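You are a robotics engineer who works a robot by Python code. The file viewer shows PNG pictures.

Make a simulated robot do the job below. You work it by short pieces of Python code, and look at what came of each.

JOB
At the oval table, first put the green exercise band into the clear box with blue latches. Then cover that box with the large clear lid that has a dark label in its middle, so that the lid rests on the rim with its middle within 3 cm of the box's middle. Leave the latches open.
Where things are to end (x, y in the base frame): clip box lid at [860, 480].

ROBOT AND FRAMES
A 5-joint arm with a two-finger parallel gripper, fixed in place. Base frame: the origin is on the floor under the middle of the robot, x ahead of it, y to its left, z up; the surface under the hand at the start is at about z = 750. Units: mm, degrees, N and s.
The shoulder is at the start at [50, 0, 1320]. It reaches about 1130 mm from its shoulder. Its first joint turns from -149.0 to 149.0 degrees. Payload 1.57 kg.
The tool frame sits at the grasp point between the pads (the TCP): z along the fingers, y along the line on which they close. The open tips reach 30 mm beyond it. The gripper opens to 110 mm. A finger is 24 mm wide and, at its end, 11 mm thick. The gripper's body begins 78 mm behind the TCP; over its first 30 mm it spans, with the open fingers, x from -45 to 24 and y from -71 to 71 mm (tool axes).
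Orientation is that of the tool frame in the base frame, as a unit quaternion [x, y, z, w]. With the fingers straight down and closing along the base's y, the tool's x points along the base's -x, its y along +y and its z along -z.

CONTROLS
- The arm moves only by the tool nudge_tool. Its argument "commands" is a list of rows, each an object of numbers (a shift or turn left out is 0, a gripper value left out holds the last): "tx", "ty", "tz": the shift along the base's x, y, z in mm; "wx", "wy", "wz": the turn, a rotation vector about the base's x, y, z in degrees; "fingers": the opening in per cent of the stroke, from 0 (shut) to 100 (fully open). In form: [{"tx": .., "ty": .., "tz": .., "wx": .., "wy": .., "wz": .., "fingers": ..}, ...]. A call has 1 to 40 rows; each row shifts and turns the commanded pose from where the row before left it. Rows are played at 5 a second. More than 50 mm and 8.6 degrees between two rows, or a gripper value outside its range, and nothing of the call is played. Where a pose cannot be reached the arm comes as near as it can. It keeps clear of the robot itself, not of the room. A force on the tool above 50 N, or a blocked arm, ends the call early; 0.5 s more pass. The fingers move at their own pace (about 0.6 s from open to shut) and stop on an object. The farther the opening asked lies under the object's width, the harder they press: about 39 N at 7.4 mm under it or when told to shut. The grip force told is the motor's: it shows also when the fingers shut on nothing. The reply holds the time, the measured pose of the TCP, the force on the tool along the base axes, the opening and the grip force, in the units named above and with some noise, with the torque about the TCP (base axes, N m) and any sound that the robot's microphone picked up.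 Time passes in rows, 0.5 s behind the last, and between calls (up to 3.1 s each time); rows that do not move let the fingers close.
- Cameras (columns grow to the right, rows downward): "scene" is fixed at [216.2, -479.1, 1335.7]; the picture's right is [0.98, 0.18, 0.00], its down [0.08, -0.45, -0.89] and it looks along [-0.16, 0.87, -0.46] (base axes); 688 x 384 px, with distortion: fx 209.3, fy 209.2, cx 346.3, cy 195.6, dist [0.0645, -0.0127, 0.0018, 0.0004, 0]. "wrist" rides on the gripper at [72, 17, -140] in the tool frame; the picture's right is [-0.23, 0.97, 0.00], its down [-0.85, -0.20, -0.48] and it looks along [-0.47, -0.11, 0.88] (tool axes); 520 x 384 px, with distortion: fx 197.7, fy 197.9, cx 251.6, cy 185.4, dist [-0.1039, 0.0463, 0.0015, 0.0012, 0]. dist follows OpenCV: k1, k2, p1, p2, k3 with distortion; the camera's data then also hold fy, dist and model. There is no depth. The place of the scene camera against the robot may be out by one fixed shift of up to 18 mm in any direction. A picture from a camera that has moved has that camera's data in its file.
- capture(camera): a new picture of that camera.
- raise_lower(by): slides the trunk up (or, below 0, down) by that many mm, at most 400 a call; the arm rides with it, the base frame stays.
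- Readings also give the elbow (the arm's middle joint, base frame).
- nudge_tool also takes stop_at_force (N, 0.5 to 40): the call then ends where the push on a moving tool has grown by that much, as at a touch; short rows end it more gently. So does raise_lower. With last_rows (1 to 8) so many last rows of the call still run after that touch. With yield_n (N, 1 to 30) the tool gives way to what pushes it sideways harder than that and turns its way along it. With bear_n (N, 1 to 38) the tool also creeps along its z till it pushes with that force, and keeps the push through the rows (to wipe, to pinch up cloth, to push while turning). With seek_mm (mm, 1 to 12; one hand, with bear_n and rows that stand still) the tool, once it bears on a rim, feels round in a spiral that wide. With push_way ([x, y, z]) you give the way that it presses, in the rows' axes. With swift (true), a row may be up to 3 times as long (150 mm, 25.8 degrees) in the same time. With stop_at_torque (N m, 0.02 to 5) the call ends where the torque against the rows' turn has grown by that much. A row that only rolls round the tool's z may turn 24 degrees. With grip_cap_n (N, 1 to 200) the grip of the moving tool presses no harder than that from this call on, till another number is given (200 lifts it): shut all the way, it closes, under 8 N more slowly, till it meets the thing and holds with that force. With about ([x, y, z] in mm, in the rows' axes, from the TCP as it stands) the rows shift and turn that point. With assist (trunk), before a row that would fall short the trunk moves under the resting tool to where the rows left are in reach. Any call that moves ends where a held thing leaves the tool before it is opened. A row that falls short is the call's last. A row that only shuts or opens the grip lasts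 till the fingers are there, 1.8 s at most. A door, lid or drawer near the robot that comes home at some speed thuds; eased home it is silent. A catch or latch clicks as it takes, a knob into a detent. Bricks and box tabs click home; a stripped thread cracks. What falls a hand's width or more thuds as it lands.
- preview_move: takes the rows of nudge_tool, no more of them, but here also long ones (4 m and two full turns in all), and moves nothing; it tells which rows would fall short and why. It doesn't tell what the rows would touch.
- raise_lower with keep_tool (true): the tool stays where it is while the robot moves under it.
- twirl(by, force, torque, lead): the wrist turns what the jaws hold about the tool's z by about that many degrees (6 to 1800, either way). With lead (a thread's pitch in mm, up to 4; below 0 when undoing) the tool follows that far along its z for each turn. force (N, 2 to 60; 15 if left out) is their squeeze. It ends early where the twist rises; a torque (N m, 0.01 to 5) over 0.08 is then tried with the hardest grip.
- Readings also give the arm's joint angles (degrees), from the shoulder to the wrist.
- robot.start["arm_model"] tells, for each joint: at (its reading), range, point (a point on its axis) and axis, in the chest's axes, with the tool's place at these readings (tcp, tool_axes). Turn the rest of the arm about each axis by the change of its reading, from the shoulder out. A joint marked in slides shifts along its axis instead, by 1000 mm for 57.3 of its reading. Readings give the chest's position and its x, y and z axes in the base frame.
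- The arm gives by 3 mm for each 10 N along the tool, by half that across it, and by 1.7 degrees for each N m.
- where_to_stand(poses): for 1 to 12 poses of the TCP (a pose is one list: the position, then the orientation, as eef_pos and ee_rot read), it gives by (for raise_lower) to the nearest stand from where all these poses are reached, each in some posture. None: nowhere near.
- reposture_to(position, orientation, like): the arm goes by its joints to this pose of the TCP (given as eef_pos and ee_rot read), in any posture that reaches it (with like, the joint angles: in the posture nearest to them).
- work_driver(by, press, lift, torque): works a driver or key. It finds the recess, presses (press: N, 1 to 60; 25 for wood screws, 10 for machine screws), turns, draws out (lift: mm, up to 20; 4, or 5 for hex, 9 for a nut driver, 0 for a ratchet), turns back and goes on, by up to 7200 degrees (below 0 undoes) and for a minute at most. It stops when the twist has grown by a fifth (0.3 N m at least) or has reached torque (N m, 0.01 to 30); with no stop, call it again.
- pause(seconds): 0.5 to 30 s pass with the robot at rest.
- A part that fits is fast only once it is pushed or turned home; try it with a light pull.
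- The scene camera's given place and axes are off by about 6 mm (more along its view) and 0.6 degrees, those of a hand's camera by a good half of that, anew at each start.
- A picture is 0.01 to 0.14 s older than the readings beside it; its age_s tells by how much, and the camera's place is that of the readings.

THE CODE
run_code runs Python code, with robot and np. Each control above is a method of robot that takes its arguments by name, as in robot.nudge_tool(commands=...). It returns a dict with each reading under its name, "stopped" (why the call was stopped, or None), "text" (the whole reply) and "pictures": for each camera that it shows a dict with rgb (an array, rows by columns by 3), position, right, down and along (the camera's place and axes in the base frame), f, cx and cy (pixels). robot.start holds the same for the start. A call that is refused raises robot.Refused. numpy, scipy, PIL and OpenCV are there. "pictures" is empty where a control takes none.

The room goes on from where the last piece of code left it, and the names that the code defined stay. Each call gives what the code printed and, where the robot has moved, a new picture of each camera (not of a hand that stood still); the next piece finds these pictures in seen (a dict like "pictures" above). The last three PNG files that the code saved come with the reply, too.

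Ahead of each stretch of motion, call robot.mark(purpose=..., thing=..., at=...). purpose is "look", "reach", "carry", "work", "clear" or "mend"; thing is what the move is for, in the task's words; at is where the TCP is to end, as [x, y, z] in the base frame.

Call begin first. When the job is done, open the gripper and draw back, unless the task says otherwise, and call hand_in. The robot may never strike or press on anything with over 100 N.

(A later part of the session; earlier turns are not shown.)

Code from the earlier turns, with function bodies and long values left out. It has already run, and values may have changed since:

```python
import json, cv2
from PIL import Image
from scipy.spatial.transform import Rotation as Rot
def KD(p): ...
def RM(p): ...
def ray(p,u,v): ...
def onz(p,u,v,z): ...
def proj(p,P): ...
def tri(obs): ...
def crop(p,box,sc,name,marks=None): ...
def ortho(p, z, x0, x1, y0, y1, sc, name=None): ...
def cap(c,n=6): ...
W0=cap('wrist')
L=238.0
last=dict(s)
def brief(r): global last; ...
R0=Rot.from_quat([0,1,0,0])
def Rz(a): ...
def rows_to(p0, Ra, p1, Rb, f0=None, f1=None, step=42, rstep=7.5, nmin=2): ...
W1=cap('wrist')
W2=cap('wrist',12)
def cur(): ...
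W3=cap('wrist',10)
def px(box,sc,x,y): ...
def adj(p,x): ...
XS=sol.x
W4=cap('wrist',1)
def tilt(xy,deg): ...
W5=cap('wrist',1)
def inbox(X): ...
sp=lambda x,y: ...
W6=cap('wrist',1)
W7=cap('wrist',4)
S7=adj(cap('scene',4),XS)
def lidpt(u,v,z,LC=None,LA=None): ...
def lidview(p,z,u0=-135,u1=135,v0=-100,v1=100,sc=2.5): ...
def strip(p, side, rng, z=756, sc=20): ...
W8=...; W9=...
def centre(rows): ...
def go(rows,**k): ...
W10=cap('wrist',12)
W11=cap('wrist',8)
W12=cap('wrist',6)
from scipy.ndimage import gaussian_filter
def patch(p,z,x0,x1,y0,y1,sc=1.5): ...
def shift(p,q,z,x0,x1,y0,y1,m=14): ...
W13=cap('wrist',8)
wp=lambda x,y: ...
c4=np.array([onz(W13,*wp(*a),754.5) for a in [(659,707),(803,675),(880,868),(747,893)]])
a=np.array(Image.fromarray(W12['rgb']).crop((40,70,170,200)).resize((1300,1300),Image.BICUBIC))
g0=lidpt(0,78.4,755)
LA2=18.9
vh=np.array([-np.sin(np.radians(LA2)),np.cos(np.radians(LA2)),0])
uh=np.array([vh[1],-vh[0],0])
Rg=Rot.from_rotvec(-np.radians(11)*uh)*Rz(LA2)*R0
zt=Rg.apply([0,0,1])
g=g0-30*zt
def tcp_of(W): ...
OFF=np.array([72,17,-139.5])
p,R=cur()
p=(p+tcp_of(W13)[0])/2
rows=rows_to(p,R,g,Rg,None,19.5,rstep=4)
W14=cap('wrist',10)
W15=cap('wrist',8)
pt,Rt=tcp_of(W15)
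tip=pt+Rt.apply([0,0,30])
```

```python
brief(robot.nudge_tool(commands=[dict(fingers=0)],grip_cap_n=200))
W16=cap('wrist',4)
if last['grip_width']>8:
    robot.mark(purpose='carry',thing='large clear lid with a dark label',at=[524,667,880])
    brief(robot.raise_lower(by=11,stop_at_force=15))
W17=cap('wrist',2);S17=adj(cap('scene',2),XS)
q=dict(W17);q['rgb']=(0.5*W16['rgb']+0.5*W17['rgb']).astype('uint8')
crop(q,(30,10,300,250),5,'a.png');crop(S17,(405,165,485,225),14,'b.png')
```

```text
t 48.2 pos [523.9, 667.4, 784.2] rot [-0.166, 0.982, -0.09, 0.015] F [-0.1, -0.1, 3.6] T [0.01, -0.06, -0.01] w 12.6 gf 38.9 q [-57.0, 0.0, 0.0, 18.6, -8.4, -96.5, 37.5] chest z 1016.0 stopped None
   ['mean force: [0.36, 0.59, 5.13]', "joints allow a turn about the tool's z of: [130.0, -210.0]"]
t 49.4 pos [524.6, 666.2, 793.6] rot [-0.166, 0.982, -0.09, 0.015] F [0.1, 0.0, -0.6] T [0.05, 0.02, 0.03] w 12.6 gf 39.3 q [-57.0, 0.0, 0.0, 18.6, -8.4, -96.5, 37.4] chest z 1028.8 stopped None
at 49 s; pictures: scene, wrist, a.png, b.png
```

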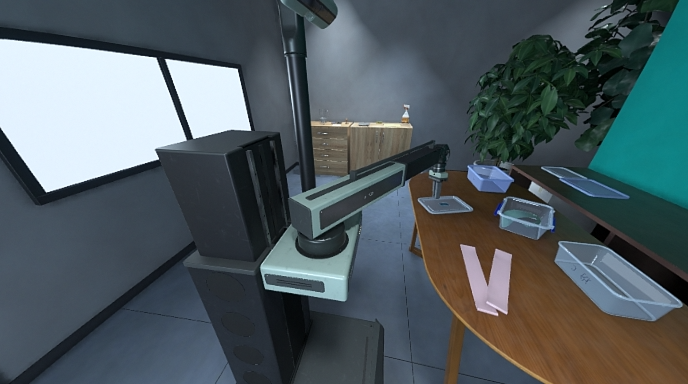

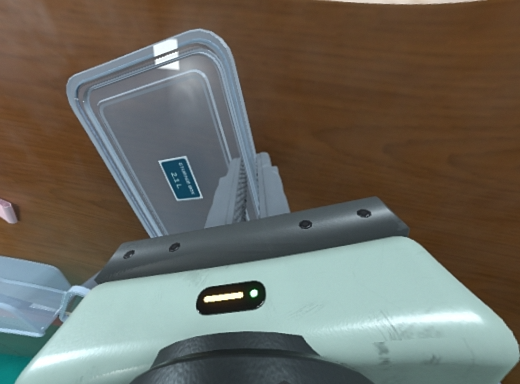

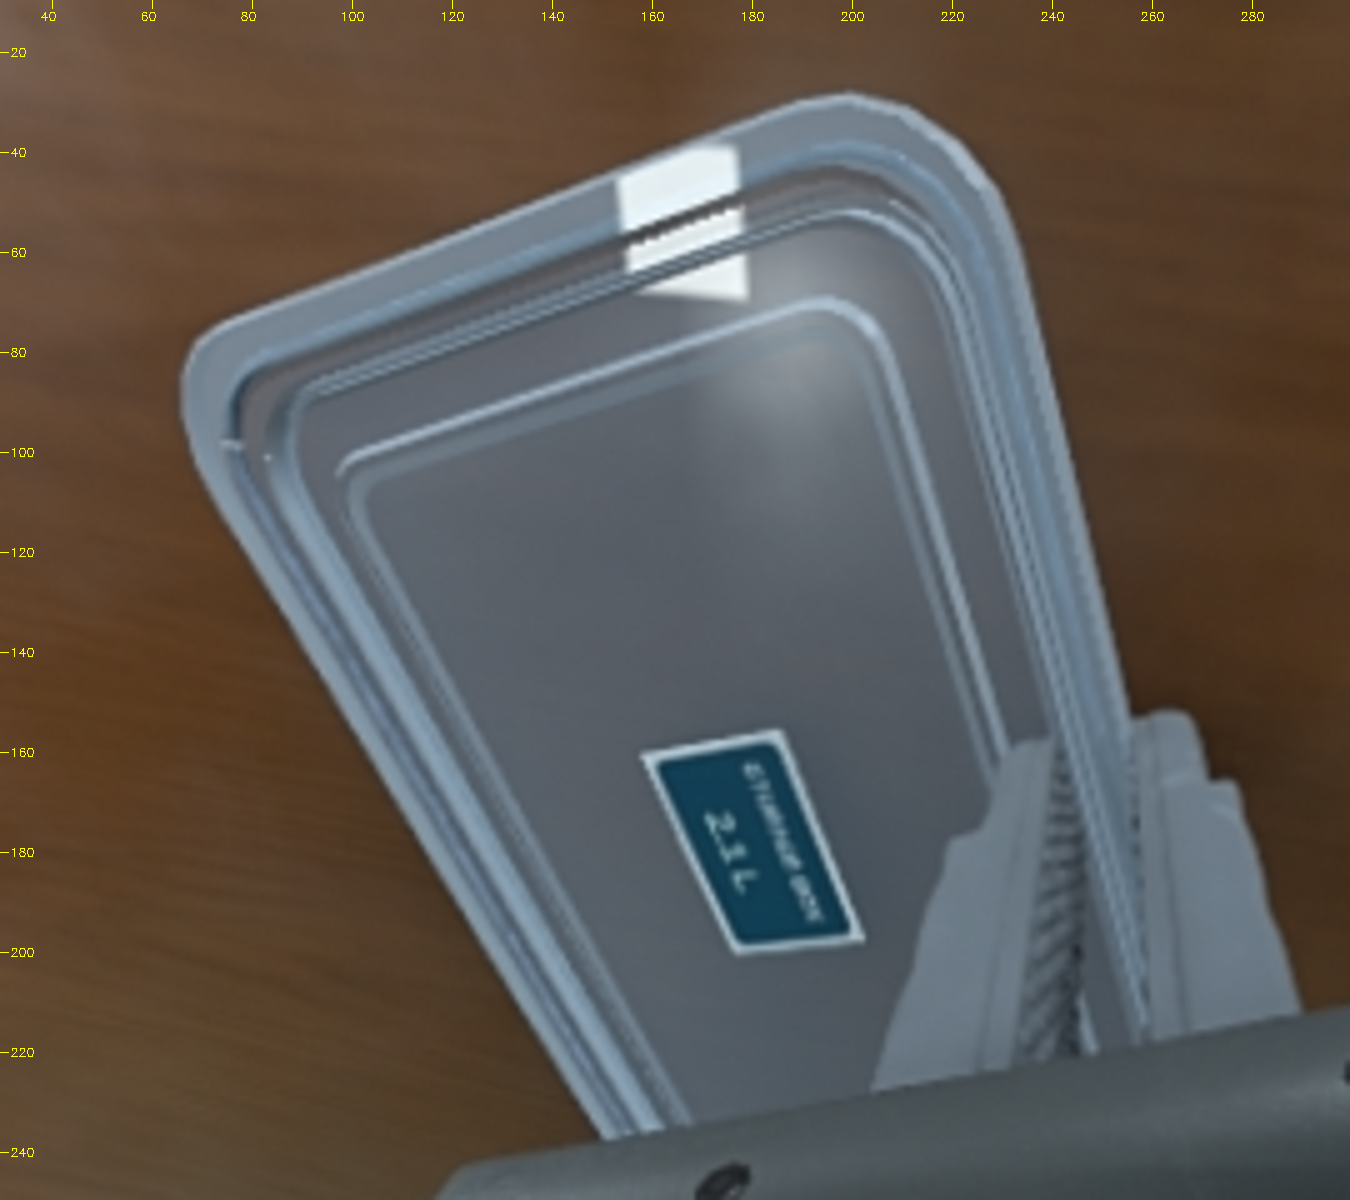

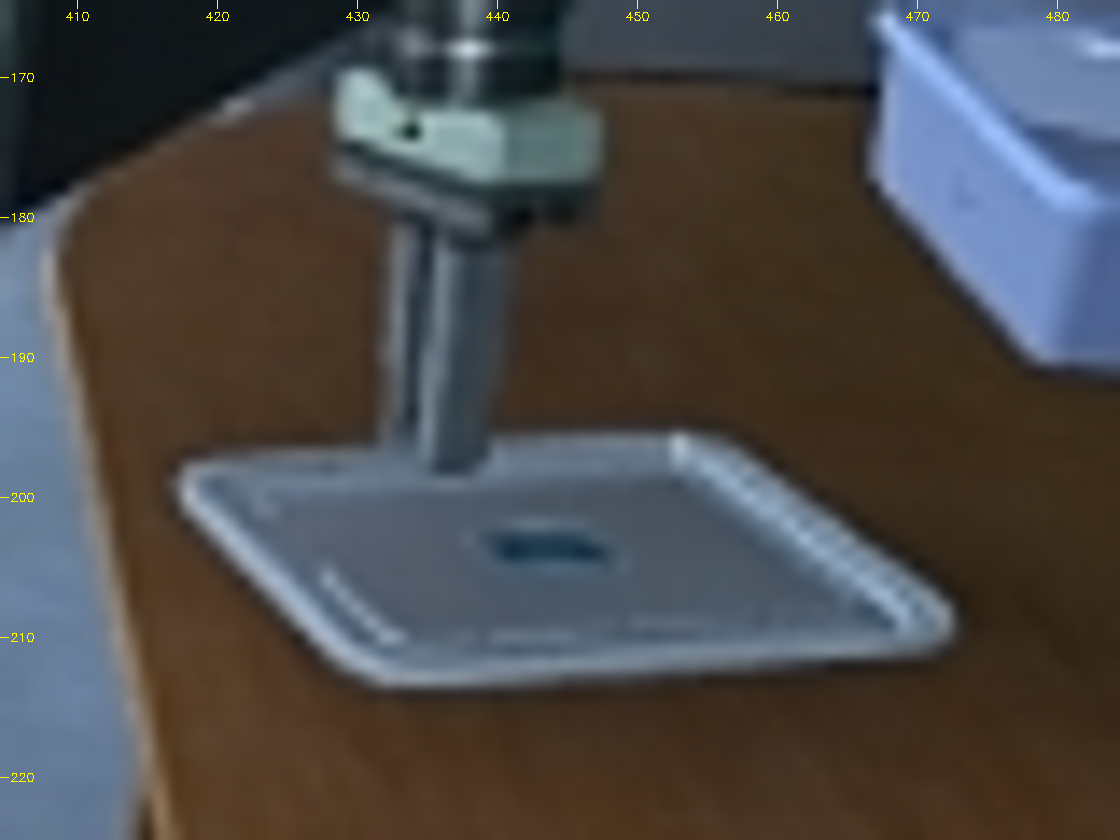

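```python
wp=lambda x,y:px((30,10),5,x,y)
pt17,Rt17=tcp_of(W17);pt16,Rt16=tcp_of(W16)
c4=np.array([onz(W16,*wp(*a),754.7) for a in [(639,753),(782,728),(865,941),(737,957)]]);LCg=c4.mean(0)
lid_in_tool=Rt16.inv().apply(LCg-pt16);print(LCg,lid_in_tool,pt16,pt17)
def frameview(p,C,A,z,sc=2.4,hu=140,hv=110):
    Uu,Vv=np.meshgrid(np.arange(-hu,hu,1/sc),np.arange(-hv,hv,1/sc),indexing='ij')
    uv=proj(p,lidpt(Uu,Vv,z,C,A).reshape(-1,3)).astype('f')
    a=cv2.remap(p['rgb'],uv[:,0].reshape(Uu.shape),uv[:,1].reshape(Uu.shape),cv2.INTER_CUBIC)
    a=np.clip(a*1.3,0,255).astype('uint8')
    cv2.rectangle(a,(int((hv-85)*sc),int((hu-118)*sc)),(int((hv+85)*sc),int((hu+118)*sc)),(255,0,0),1)
    cv2.drawMarker(a,(int(hv*sc),int(hu*sc)),(255,0,0),cv2.MARKER_CROSS,15,1)
    return a
BC=np.array([861,483.]);BA=59.2
Image.fromarray(np.vstack([np.hstack([frameview(p,BC,BA,822) for p in [W5,W7,W6]]),np.hstack([frameview(W8,BC,BA,822),frameview(W0,BC,BA,822),frameview(W16,LCg[:2],18.9,758.5)])])).save('a.png')
```

```text
[552.9 588.6 754.7] [ -1.4 -76.4  42.3] [524.7 666.6 782.2] [524.8 666.  793.1]
at 49 s; pictures: a.png
```

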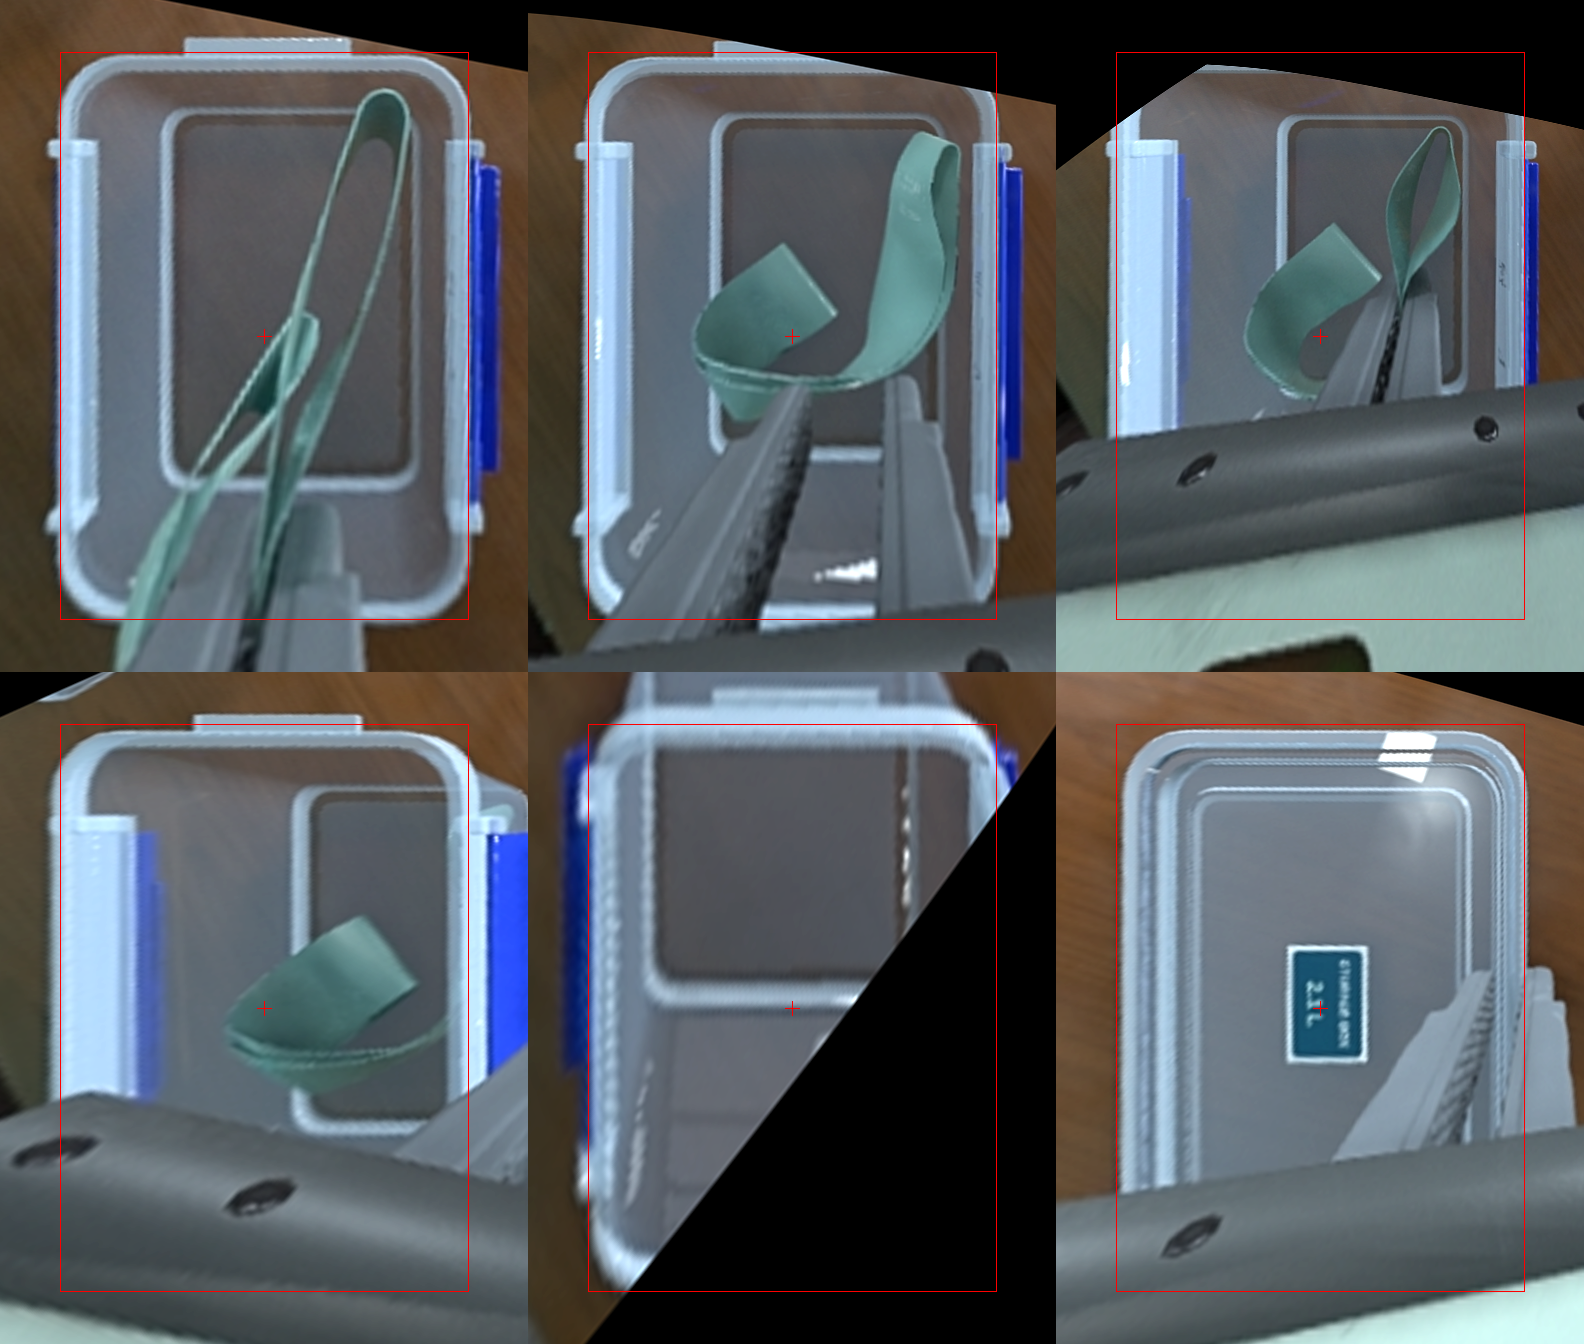

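```python
Rp=Rz(BA-18.9)*Rt17
tp=np.array([861.6,483.8,0])-Rp.apply(lid_in_tool);print(tp)
robot.mark(purpose='carry',thing='large clear lid with a dark label',at=[float(tp[0]),float(tp[1]),853])
brief(robot.raise_lower(by=84))
assert last['stopped'] is None and last['grip_width']>10
W18=cap('wrist',4);pt,Rt=tcp_of(W18)
rows=rows_to(pt,Rt,tp,Rp,step=26,rstep=4)
print(len(rows))
go(rows)
W19=cap('wrist',8);S19=adj(cap('scene',4),XS)
pt,Rt=tcp_of(W19);lc=pt+Rt.apply(lid_in_tool);print('lid centre',lc,(Rt*Rp.inv()).as_rotvec(degrees=True))
crop(W19,(0,0,400,260),4,'a.png');crop(S19,(480,150,580,250),10,'b.png')
Image.fromarray(np.hstack([frameview(W19,BC,BA,822,3.5),frameview(W19,BC,BA,lc[2]+3.8,3.5)])).save('c.png')
```

```text
[789.6 524.9  27.7]
t 51.2 pos [525.4, 666.5, 879.2] rot [-0.166, 0.982, -0.091, 0.015] F [0.0, -0.3, 0.5] T [-0.01, -0.01, -0.01] w 0.0 gf 29.6 q [-57.0, 0.0, 0.0, 18.6, -8.5, -96.5, 37.4] chest z 1113.0 stopped the held thing left the tool; the commanded pose is now the measured one
   ['stopped: the held thing left the tool; the commanded pose is now the measured one']
Traceback (most recent call last):
  File "code30", line 6, in <module>
    assert last['stopped'] is None and last['grip_width']>10
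           ^^^^^^^^^^^^^^^^^^^^^^^^^^^^^^^^^^^^^^^^^^^^^^^^^
AssertionError
at 51 s; pictures: scene, wrist
```

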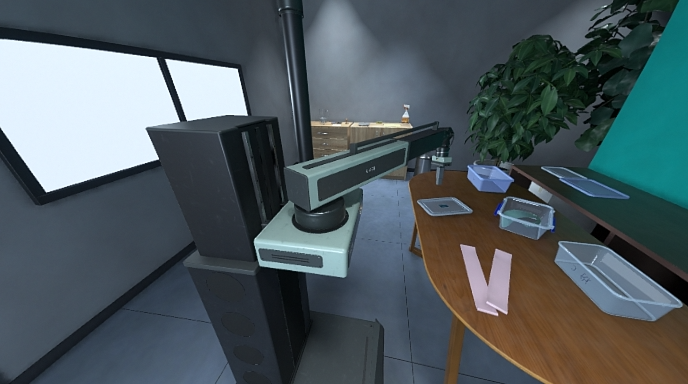

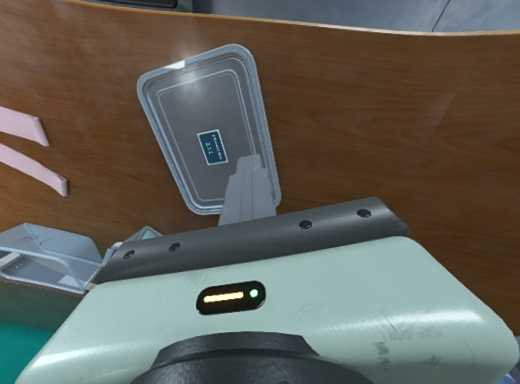

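```python
W18=cap('wrist',8)
ortho(W18,756,380,720,450,730,3,'a.png')
g1=cv2.cvtColor(W16['rgb'],cv2.COLOR_RGB2GRAY);g2=cv2.cvtColor(W17['rgb'],cv2.COLOR_RGB2GRAY);g0_=cv2.cvtColor(W15['rgb'],cv2.COLOR_RGB2GRAY)
pts=np.array([[70,82],[100,103],[200,72],[220,40],[160,161],[185,157],[201,197],[178,199]],'f')
for a,b in [(g0_,g1),(g1,g2)]:
    n,st,er=cv2.calcOpticalFlowPyrLK(a,b,pts.reshape(-1,1,2),None,winSize=(15,15),maxLevel=1);print(np.round(n[:,0]-pts,2).tolist())
print(np.round(proj(W16,[onz(W16,*q,756)-[0,0,1] for q in pts])-pts,2).tolist())
```

```text
[[-0.8500000238418579, 0.5299999713897705], [-0.6600000262260437, 0.44999998807907104], [0.27000001072883606, 0.4699999988079071], [-0.20999999344348907, 0.14000000059604645], [-0.23999999463558197, 0.38999998569488525], [-0.14000000059604645, 0.3400000035762787], [-0.019999999552965164, 0.38999998569488525], [-0.23000000417232513, 0.38999998569488525]]
[[0.03999999910593033, 0.20999999344348907], [-0.03999999910593033, 0.14000000059604645], [0.10000000149011612, 0.10000000149011612], [-0.09000000357627869, -0.009999999776482582], [0.009999999776482582, 0.03999999910593033], [0.0, 0.029999999329447746], [0.03999999910593033, 0.07000000029802322], [0.05999999865889549, 0.09000000357627869]]
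[[1.18, 0.01], [0.93, -0.13], [0.54, 0.01], [0.46, 0.22], [0.57, -0.39], [0.49, -0.39], [0.37, -0.52], [0.44, -0.51]]
at 51 s; pictures: a.png
```

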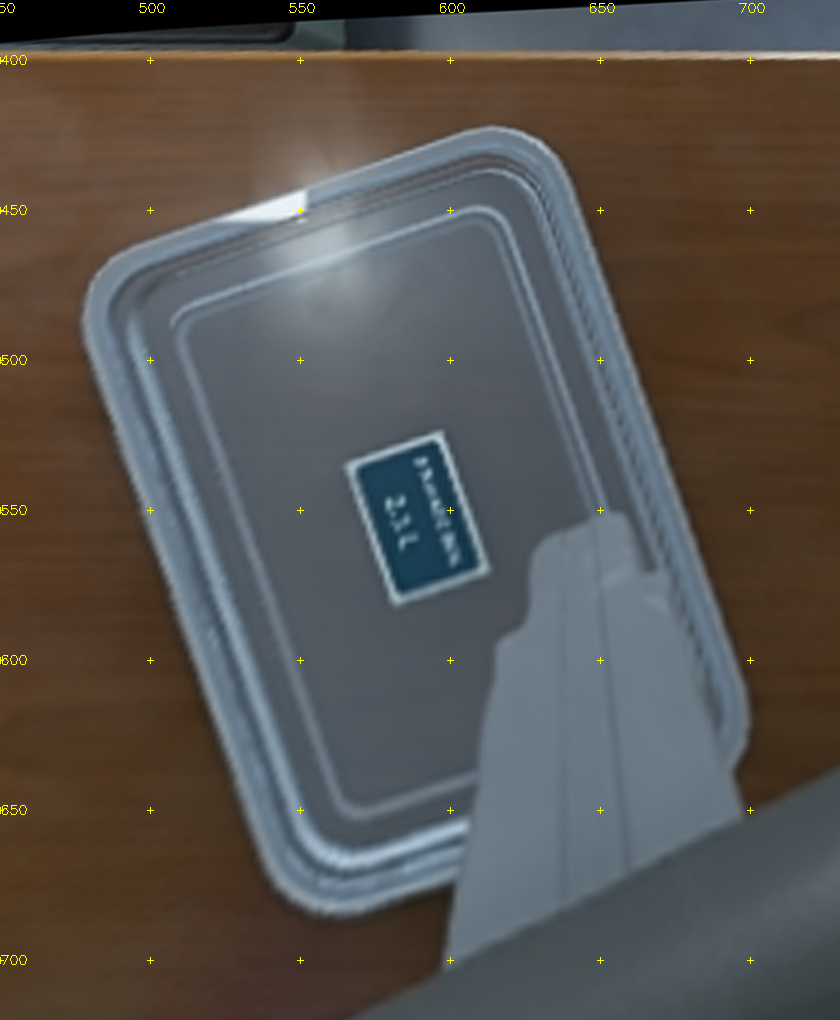

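```python
def UV(a):
    u=np.array([np.cos(np.radians(a)),np.sin(np.radians(a)),0]);return u,np.array([-u[1],u[0],0])
def Rlean(yaw,lean): return Rot.from_rotvec(-np.radians(lean)*UV(yaw)[0])*Rz(yaw)*R0
def tip_rows(p0,Ra,tip1,Rb,f0=None,f1=None,step=40,rstep=7.5,ease=lambda t:t,fease=lambda t:t,nmin=2):
    # fingertip xy goes straight (timed by ease), wrist centre stays level
    p0=np.array(p0,float);z0=Ra.apply([0,0,1]);t0=p0+30*z0;wz=(p0-L*z0)[2];rv=(Rb*Ra.inv()).as_rotvec()
    for n in range(nmin,41):
        v=np.minimum(1,np.minimum(np.arange(1,n+1),np.arange(n,0,-1))/2.5);ss=np.cumsum(v)/v.sum()
        rows=[];pp=p0;sp=0;ok=True
        for t in ss:
            z=(Rot.from_rotvec(rv*t)*Ra).apply([0,0,1]);xy=t0[:2]+(np.array(tip1[:2])-t0[:2])*ease(t)-30*z[:2]
            p=np.r_[xy,wz+L*z[2]];d=p-pp;w=np.degrees(rv*(t-sp))
            if np.linalg.norm(d)>step or np.linalg.norm(w)>rstep: ok=False
            row=dict(zip(['tx','ty','tz','wx','wy','wz'],map(float,np.r_[d,w])))
            if f1 is not None: row['fingers']=float(f1 if f0 is None else f0+(f1-f0)*fease(t))
            rows.append(row);pp=p;sp=t
        if ok: return rows,pp
    raise Exception('too long')
def merge(rows,k):
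    out=[]
    for i in range(0,len(rows),k):
        out.append({q:sum(r[q] for r in rows[i:i+k]) for q in ['tx','ty','tz','wx','wy','wz']})
    return out
pt,Rt=tcp_of(W18)
LCn=np.array([552.9,589.2,0]);u0,v0=UV(19.0);u1,v1=UV(BA)
E=np.array([365,600,0.])
r1,p1=tip_rows(pt,Rt,LCn+78.8*v0,Rlean(19,5))
r2,p2=tip_rows(p1,Rlean(19,5),E-6.5*v1,Rlean(BA,5))
r3,p3=tip_rows(p2,Rlean(BA,5),E+20*v1,Rlean(BA,90),ease=lambda t:t*t)
EB=np.r_[BC,0]+(85+30-20)*v1
r4,p4=tip_rows(p3,Rlean(BA,90),EB,Rlean(BA,86))
print(len(r1),len(r2),len(r3),len(r4))
print(robot.preview_move(commands=r1+merge(r2,2)+r3+merge(r4,2))['text'])
# latch on the near long side
for nm,obs in [('latch foot',[(W8,*px((0,0),3,506,390)),(W9,*px((0,0),3,382,500)),(W7,*px((0,0),3,945,146)),(W6,*px((0,0),3,1040,166))]),('latch knuckle',[(W8,*px((0,0),3,452,410)),(W9,*px((0,0),3,292,545)),(W7,*px((0,0),3,915,140)),(W6,*px((0,0),3,1008,160))])]:
    X,e=tri(obs);print(nm,inbox(X),e)
print('housing',[inbox(onz(S7,*px((480,150),10,x,y),z)) for x,y,z in [(320,255,978),(680,295,992)]])
```

```text
2 7 13 13
would fall short: row 15, 16, 17, 18, 19, 20, 21, 22, 23, 24, 25, 26 (row 15: the arm would meet the robot's body; short by 25.0 mm and 6.0 degrees; another posture of the arm reaches the last pose; with assist the robot looks for a place from which the rows are in reach)
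latch foot [-67.3 101.2 792.1] [1.3, 0.4, 0.3, 1.2]
latch knuckle [-72.   89.  811.7] [0.4, 0.3, 0.2, 0.5]
housing [array([-39.4,  93.7, 978. ]), array([-50.1, -14.6, 992. ])]
at 51 s; pictures: scene, wrist
```

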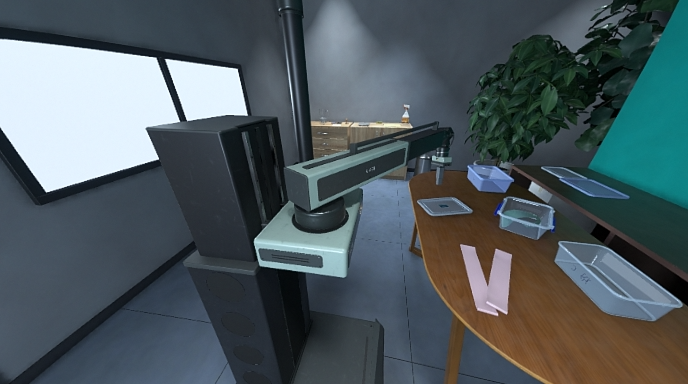

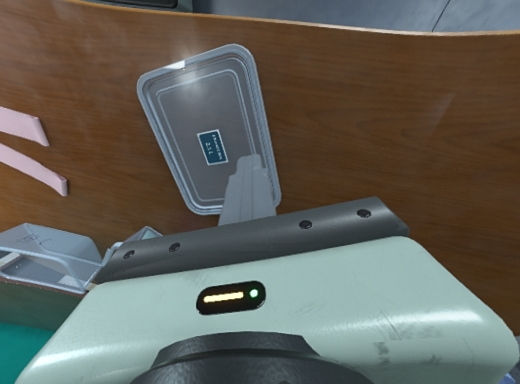

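```python
for yaw in [70,80,90,100]:
  for Ey in [600,680]:
    u1,v1=UV(yaw);E=np.array([365,Ey,0.])
    r2,p2=tip_rows(p1,Rlean(19,5),E-6.5*v1,Rlean(yaw,5))
    r3,p3=tip_rows(p2,Rlean(yaw,5),E+20*v1,Rlean(yaw,90),ease=lambda t:t*t)
    r4,p4=tip_rows(p3,Rlean(yaw,90),EB,Rlean(BA,86))
    print(yaw,Ey,len(r1)+len(merge(r2,2)),len(r3),robot.preview_move(commands=r1+merge(r2,2)+r3+merge(r4,2))['text'][:170])
```

```text
70 600 7 13 every row is in reach
70 680 7 13 every row is in reach
80 600 7 13 every row is in reach
80 680 7 13 every row is in reach
90 600 8 13 every row is in reach
90 680 8 13 every row is in reach
100 600 9 13 every row is in reach
100 680 9 13 every row is in reach
at 51 s; pictures: scene, wrist
```

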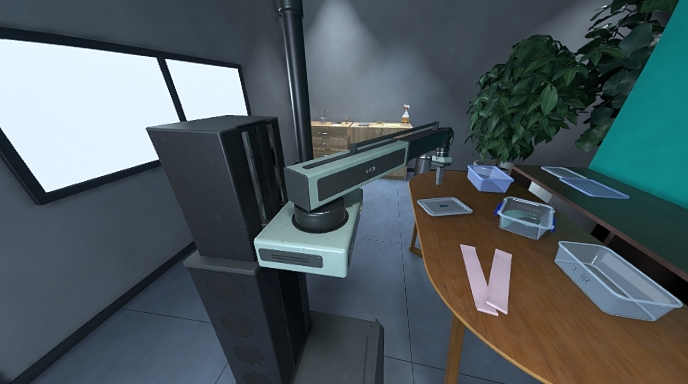

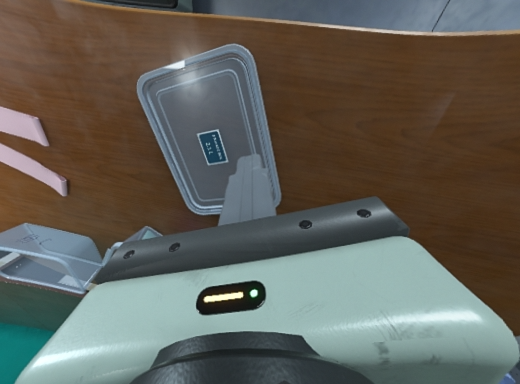

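```python
tipg=LCn+79.8*v0
robot.mark(purpose='mend',thing='large clear lid with a dark label',at=[float(tipg[0]),float(tipg[1]),786])
p,R=cur();pt,Rt=tcp_of(W18)
r1,p1=tip_rows(pt,Rt,tipg,Rlean(19,5),None,23)
go(r1)
brief(robot.raise_lower(by=797-last['eef_pos'][2]))
W19=cap('wrist',6);pt,Rt=tcp_of(W19);tip=pt+Rt.apply([0,0,30]);print(tip,(tip-LCn)@v0,(tip-LCn)@u0)
assert abs((tip-LCn)@v0-79)<3.5
brief(robot.raise_lower(by=-14,stop_at_force=2.0))
W20=cap('wrist',4)
crop(W20,(200,110,310,210),8,'b.png')
```

```text
window -2.5 3.0
t 52.4 pos [526.0, 666.3, 877.1] rot [-0.166, 0.985, -0.043, 0.01] F [0.4, -0.7, 0.5] T [0.0, 0.0, -0.02] w 25.0 gf 0.1 q [-55.8, 0.0, 0.0, 17.8, -4.3, -92.8, 36.6] chest z 1113.0 stopped None
   ["joints allow a turn about the tool's z of: [130.0, -200.0]"]
t 53.9 pos [525.8, 666.6, 796.7] rot [-0.166, 0.985, -0.043, 0.01] F [0.1, 0.4, -0.4] T [0.01, 0.0, 0.0] w 25.0 gf 0.1 q [-55.7, 0.0, 0.0, 17.8, -4.3, -92.8, 36.6] chest z 1033.3 stopped None
[528.  664.3 765.2] 79.12760880702302 0.9241461656362737
t 55.5 pos [526.5, 667.6, 784.7] rot [-0.165, 0.985, -0.044, 0.01] F [-0.3, -1.2, 0.5] T [-0.01, 0.02, -0.01] w 25.0 gf 0.1 q [-55.7, 0.0, 0.0, 17.8, -4.3, -92.8, 36.6] chest z 1021.1 stopped the force on the tool changed by as much as was asked; the commanded pose is now the measured one
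   ['stopped: the force on the tool changed by as much as was asked; the commanded pose is now the measured one']
at 55 s; pictures: scene, wrist, b.png
```

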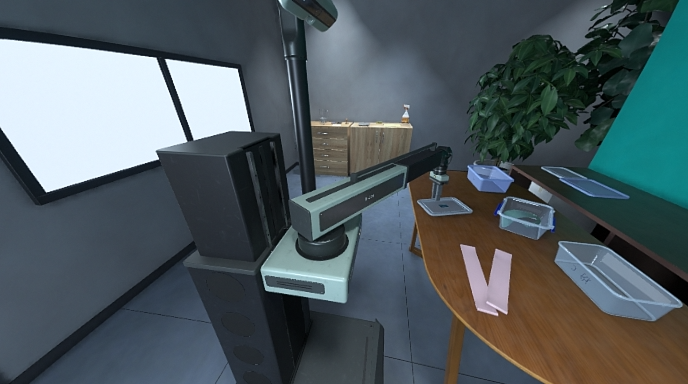

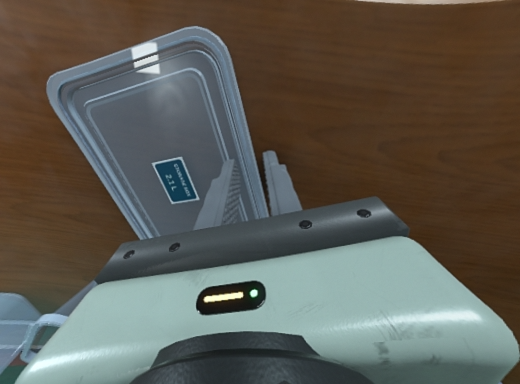

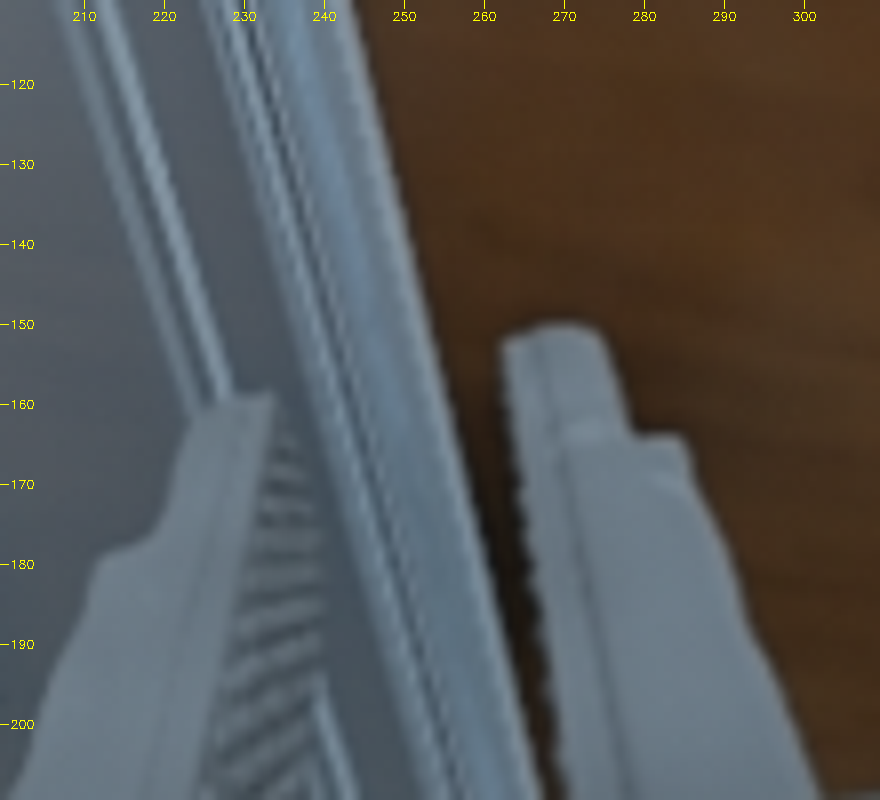

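```python
YAW=80.;u1,v1=UV(YAW);E=np.array([365,605,0.])
robot.mark(purpose='work',thing='large clear lid with a dark label',at=[369,604,785])
brief(robot.nudge_tool(commands=[dict(fingers=0)],grip_cap_n=22))
assert last['grip_width']>9
W21=cap('wrist',6);pt,Rt=tcp_of(W21)
r2,p2=tip_rows(pt,Rt,E-6.5*v1,Rlean(YAW,5),step=16,rstep=5.5)
print(len(r2));go(r2)
W22=cap('wrist',8);S22=adj(cap('scene',3),XS)
crop(W22,(0,0,520,384),3,'a.png');ortho(W22,750,320,560,440,720,4,'b.png')
```

```text
t 56.7 pos [526.6, 667.6, 784.8] rot [-0.166, 0.985, -0.043, 0.01] F [0.2, -0.3, -0.2] T [0.02, -0.01, 0.02] w 13.3 gf 19.2 q [-55.7, 0.0, 0.0, 17.8, -4.3, -92.8, 36.6] chest z 1021.1 stopped None
   ['mean force: [0.06, -0.14, 0.1]', "joints allow a turn about the tool's z of: [130.0, -200.0]"]
13
window -1.5 2.0
t 59.8 pos [369.1, 603.6, 784.2] rot [-0.643, 0.764, -0.032, 0.03] F [0.3, -0.1, 0.0] T [0.09, 0.04, 0.02] w 13.4 gf 19.0 q [-63.8, 0.0, 0.0, 8.9, -4.7, -88.3, -16.4] chest z 1021.1 stopped None
   ["joints allow a turn about the tool's z of: [180.0, -150.0]"]
at 60 s; pictures: scene, wrist, a.png, b.png
```

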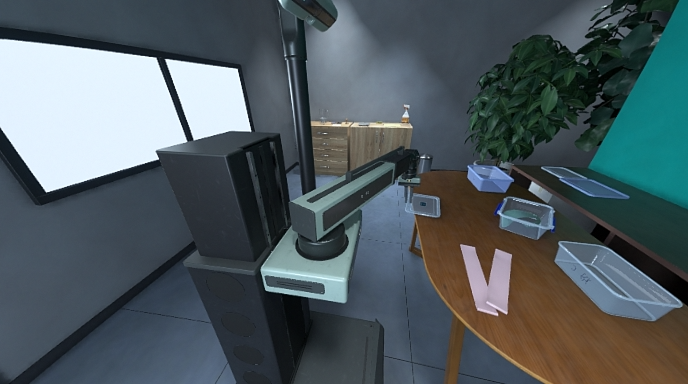

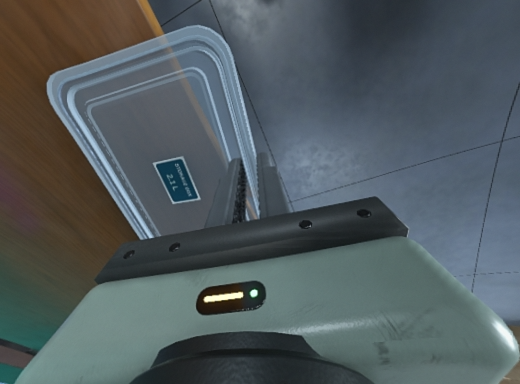

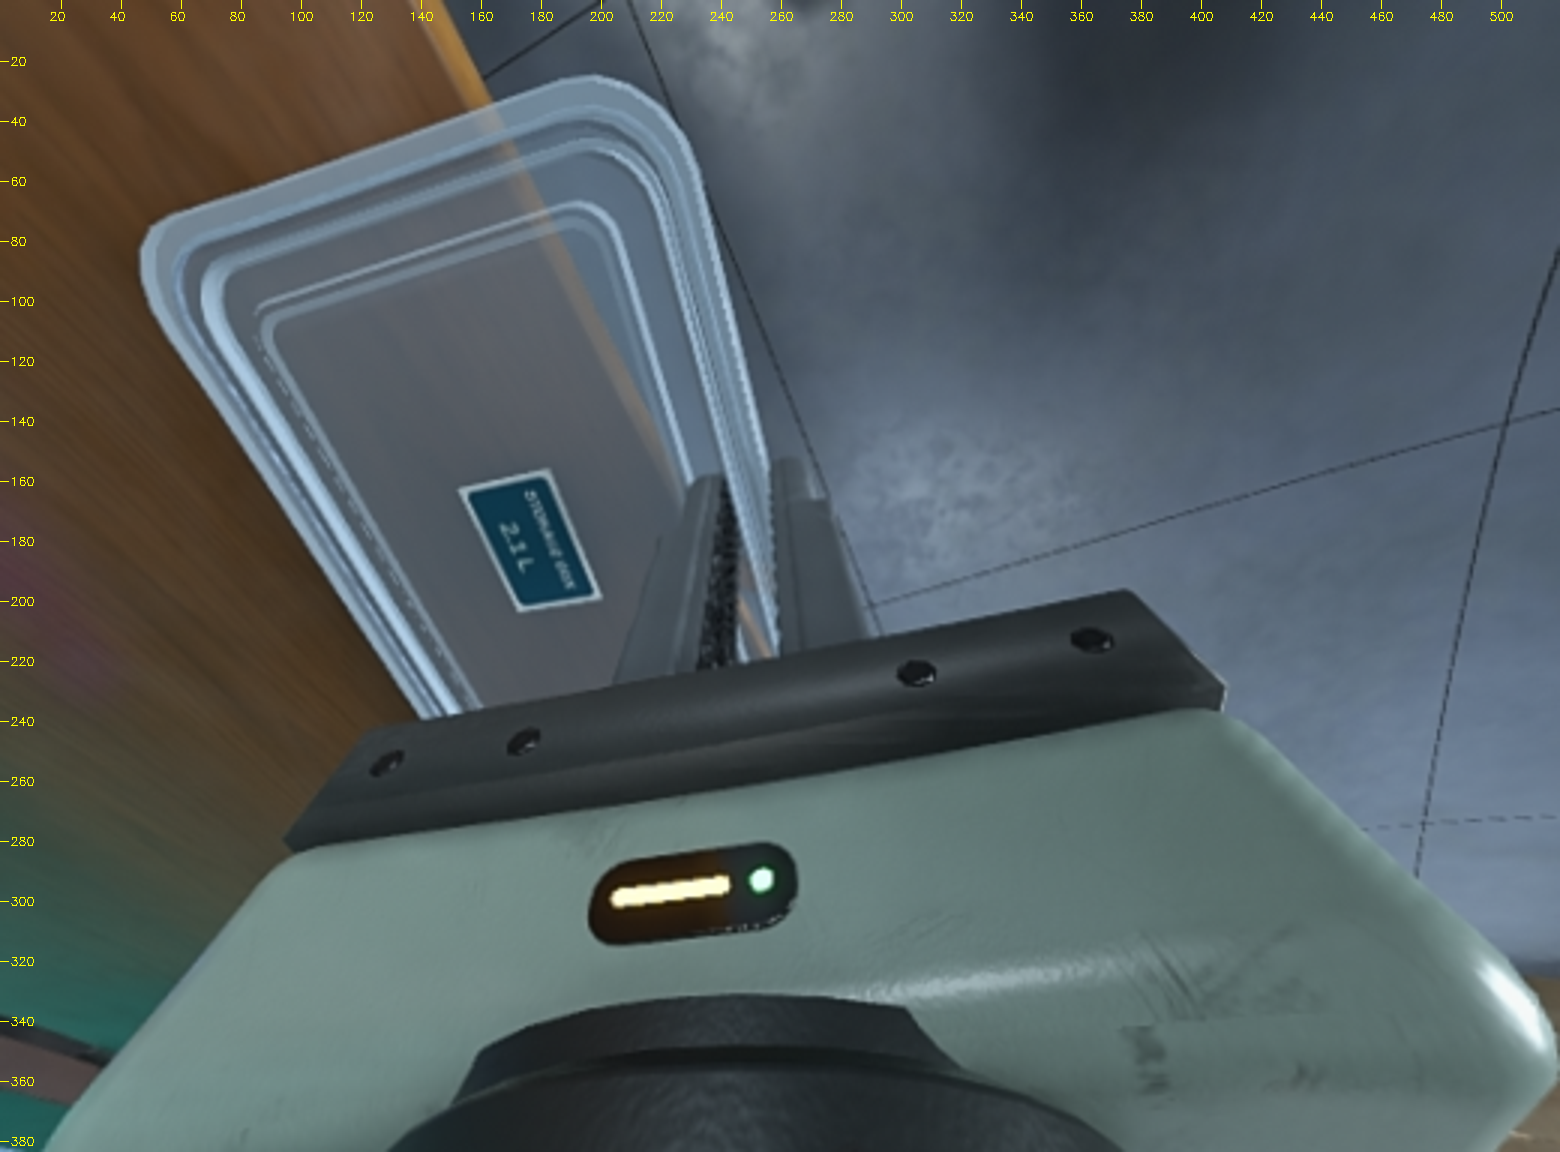

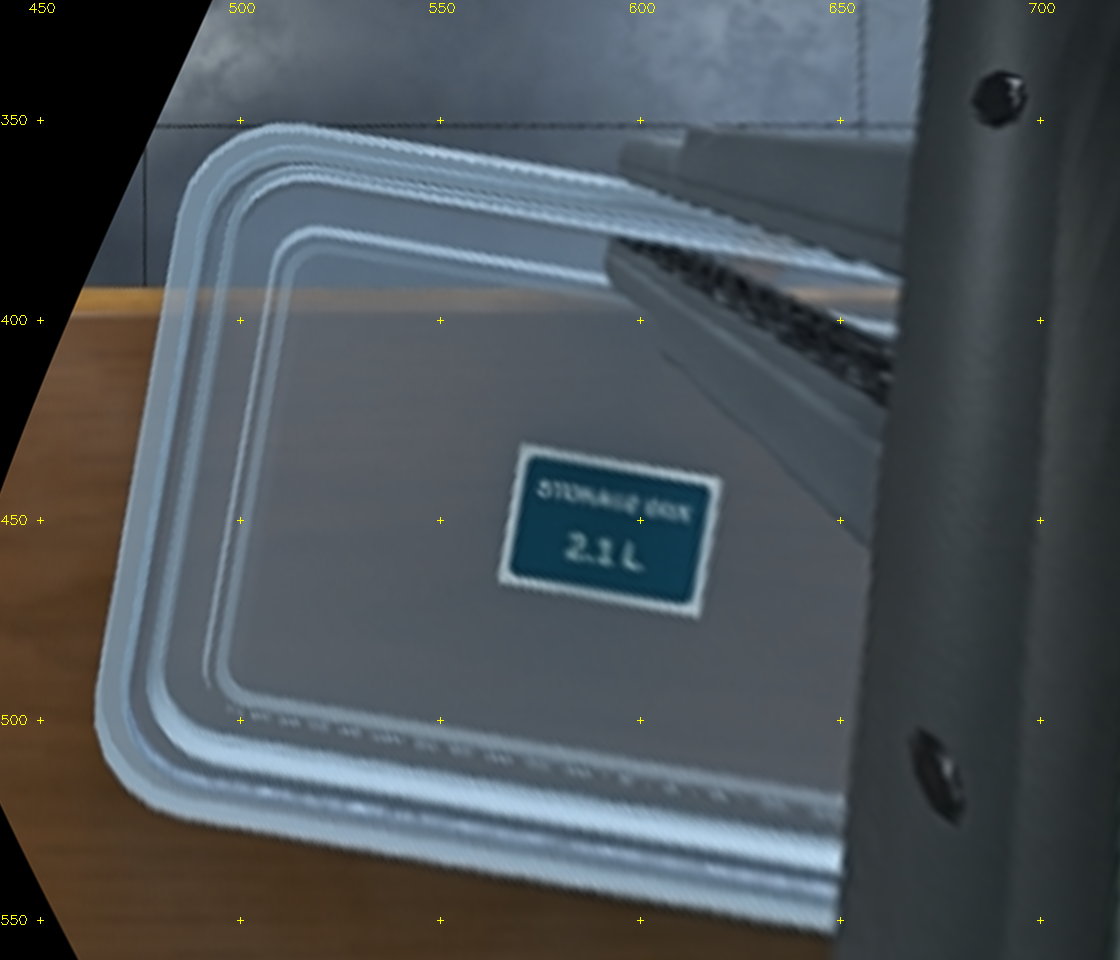

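```python
robot.mark(purpose='clear',thing='large clear lid with a dark label',at=[369,604,785])
brief(robot.nudge_tool(commands=[dict(fingers=24)]))
W23=cap('wrist',10);pt,Rt=tcp_of(W23)
g1=cv2.cvtColor(W22['rgb'],cv2.COLOR_RGB2GRAY);g2=cv2.cvtColor(W23['rgb'],cv2.COLOR_RGB2GRAY)
pts=np.array([px((0,0),3,*a) for a in [(457,488),(550,468),(603,598),(519,613)]],'f')
n,st,er=cv2.calcOpticalFlowPyrLK(g1,g2,pts.reshape(-1,1,2),None,winSize=(21,21),maxLevel=2)
c4=np.array([onz(W23,*q,754.7) for q in n[:,0]]);LC2=c4.mean(0);print('lid centre',LC2)
Image.fromarray(frameview(W23,LC2[:2],YAW,757.5,4)).save('a.png')
assert LC2[0]>435
E=np.r_[LC2[:2],0]+84.5*v1;print(E)
gt=E+12*v1
robot.mark(purpose='reach',thing='large clear lid with a dark label',at=[float(gt[0]),float(gt[1]),757])
r3,p3=tip_rows(pt,Rt,E+16*v1,Rlean(YAW,90),24,38,ease=lambda t:t*t)
go(r3)
S24=adj(cap('scene',2),XS);W24=cap('wrist',2)
```

```text
t 60.3 pos [369.2, 603.7, 784.1] rot [-0.643, 0.764, -0.031, 0.03] F [-0.8, -0.2, -0.7] T [0.01, -0.02, -0.03] w 26.9 gf 0.1 q [-63.7, 0.0, 0.0, 8.9, -4.6, -88.3, -16.4] chest z 1021.1 stopped None
   ['mean force: [0.03, -0.46, -0.06]', "joints allow a turn about the tool's z of: [180.0, -150.0]"]
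lid centre [451.2 590.9 754.7]
[368.  605.5   0. ]
window -3.0 1.0
t 63.6 pos [322.4, 611.0, 1021.5] rot [-0.453, 0.542, -0.541, 0.457] F [1.0, -0.4, -0.7] T [0.03, -0.01, 0.0] w 42.3 gf 0.1 q [-86.8, 0.0, 0.0, 7.7, -90.1, -96.7, 0.3] chest z 1021.4 stopped None
   ["joints allow a turn about the tool's z of: [170.0, -170.0]"]
at 64 s; pictures: scene, wrist, a.png
```

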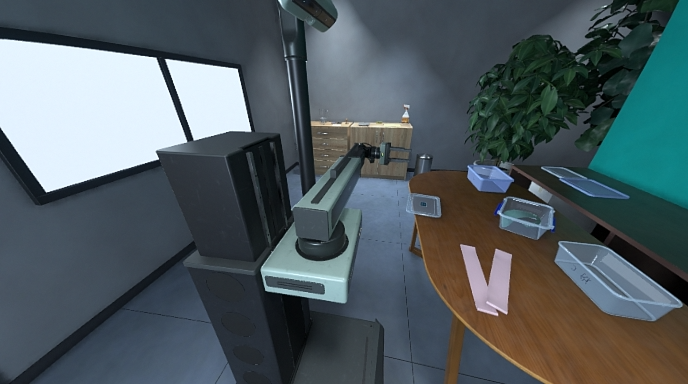

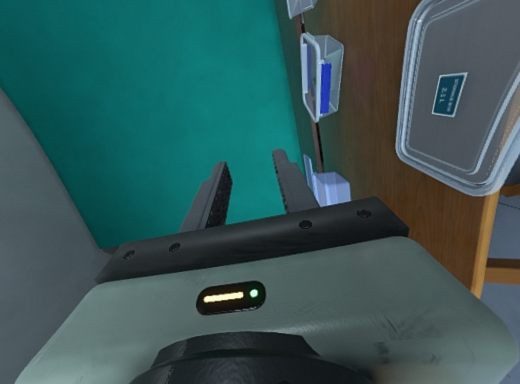

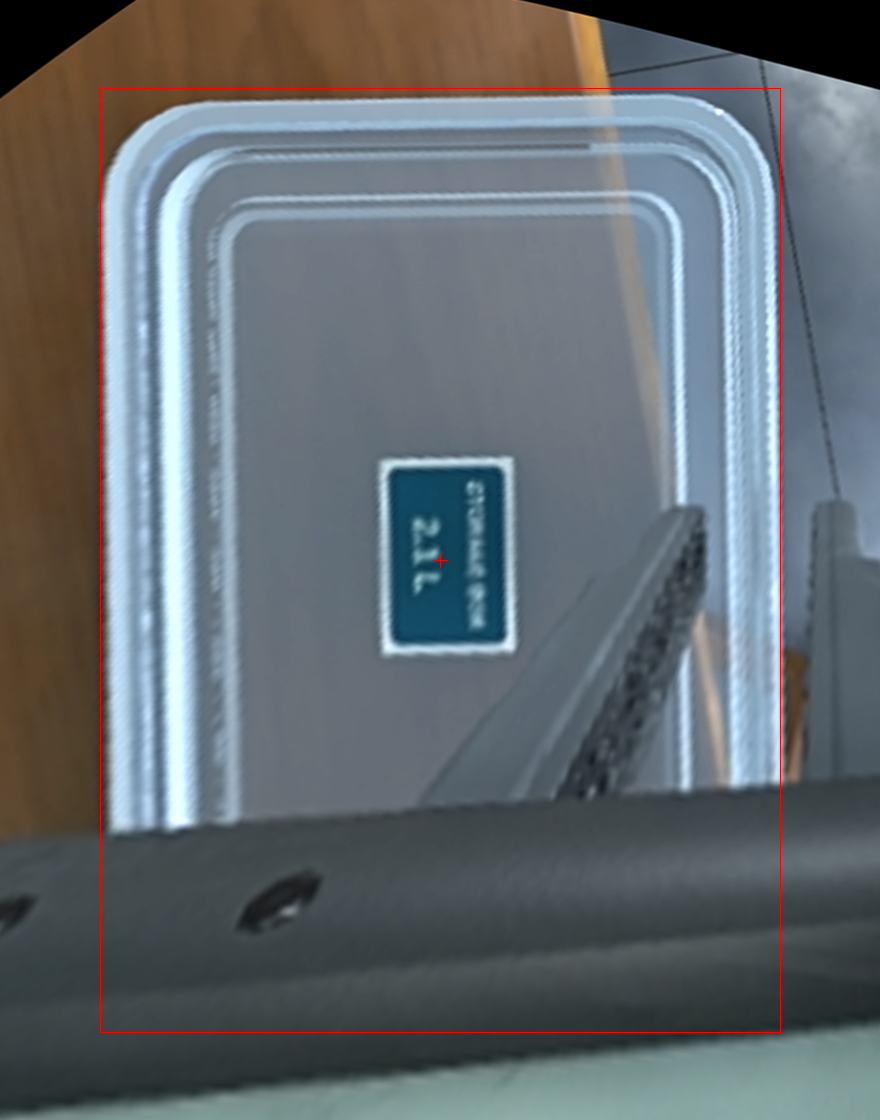

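```python
W24=cap('wrist',8)
Image.fromarray(np.hstack([frameview(W24,LC2[:2],YAW,757.5,3),frameview(W24,BC,BA,822,3)])).save('b.png')
brief(robot.raise_lower(by=757.5-last['eef_pos'][2]))
W25=cap('wrist',8);S25=adj(cap('scene',3),XS)
def upright(p,name,box=(130,0,400,260),sc=5,marks=None):
    a=np.array(Image.fromarray(p['rgb']).crop(box).resize(((box[2]-box[0])*sc,(box[3]-box[1])*sc),Image.BICUBIC));a=np.clip(a*1.3,0,255).astype('uint8')
    if marks is not None:
        for (u,v) in marks:
            if abs(u)<2000 and abs(v)<2000: cv2.circle(a,(int((u-box[0]+.5)*sc),int((v-box[1]+.5)*sc)),2,(255,0,0),-1)
    Image.fromarray(a).rotate(-90,expand=True).save(name)
upright(W25,'a.png',marks=proj(W25,[E+t*u1+[0,0,757] for t in [-90,-60,-30,0]]))
crop(S25,(360,170,460,240),12,'c.png')
print(tcp_of(W25)[0])
```

```text
t 67.0 pos [320.5, 612.2, 757.4] rot [-0.454, 0.542, -0.541, 0.456] F [0.2, -0.2, 0.0] T [-0.03, -0.01, 0.02] w 42.3 gf 0.1 q [-86.9, 0.0, 0.0, 7.7, -90.0, -96.8, 0.3] chest z 757.6 stopped None
[320.5 613.3 755.6]
at 67 s; pictures: scene, wrist, b.png, a.png, c.png
```

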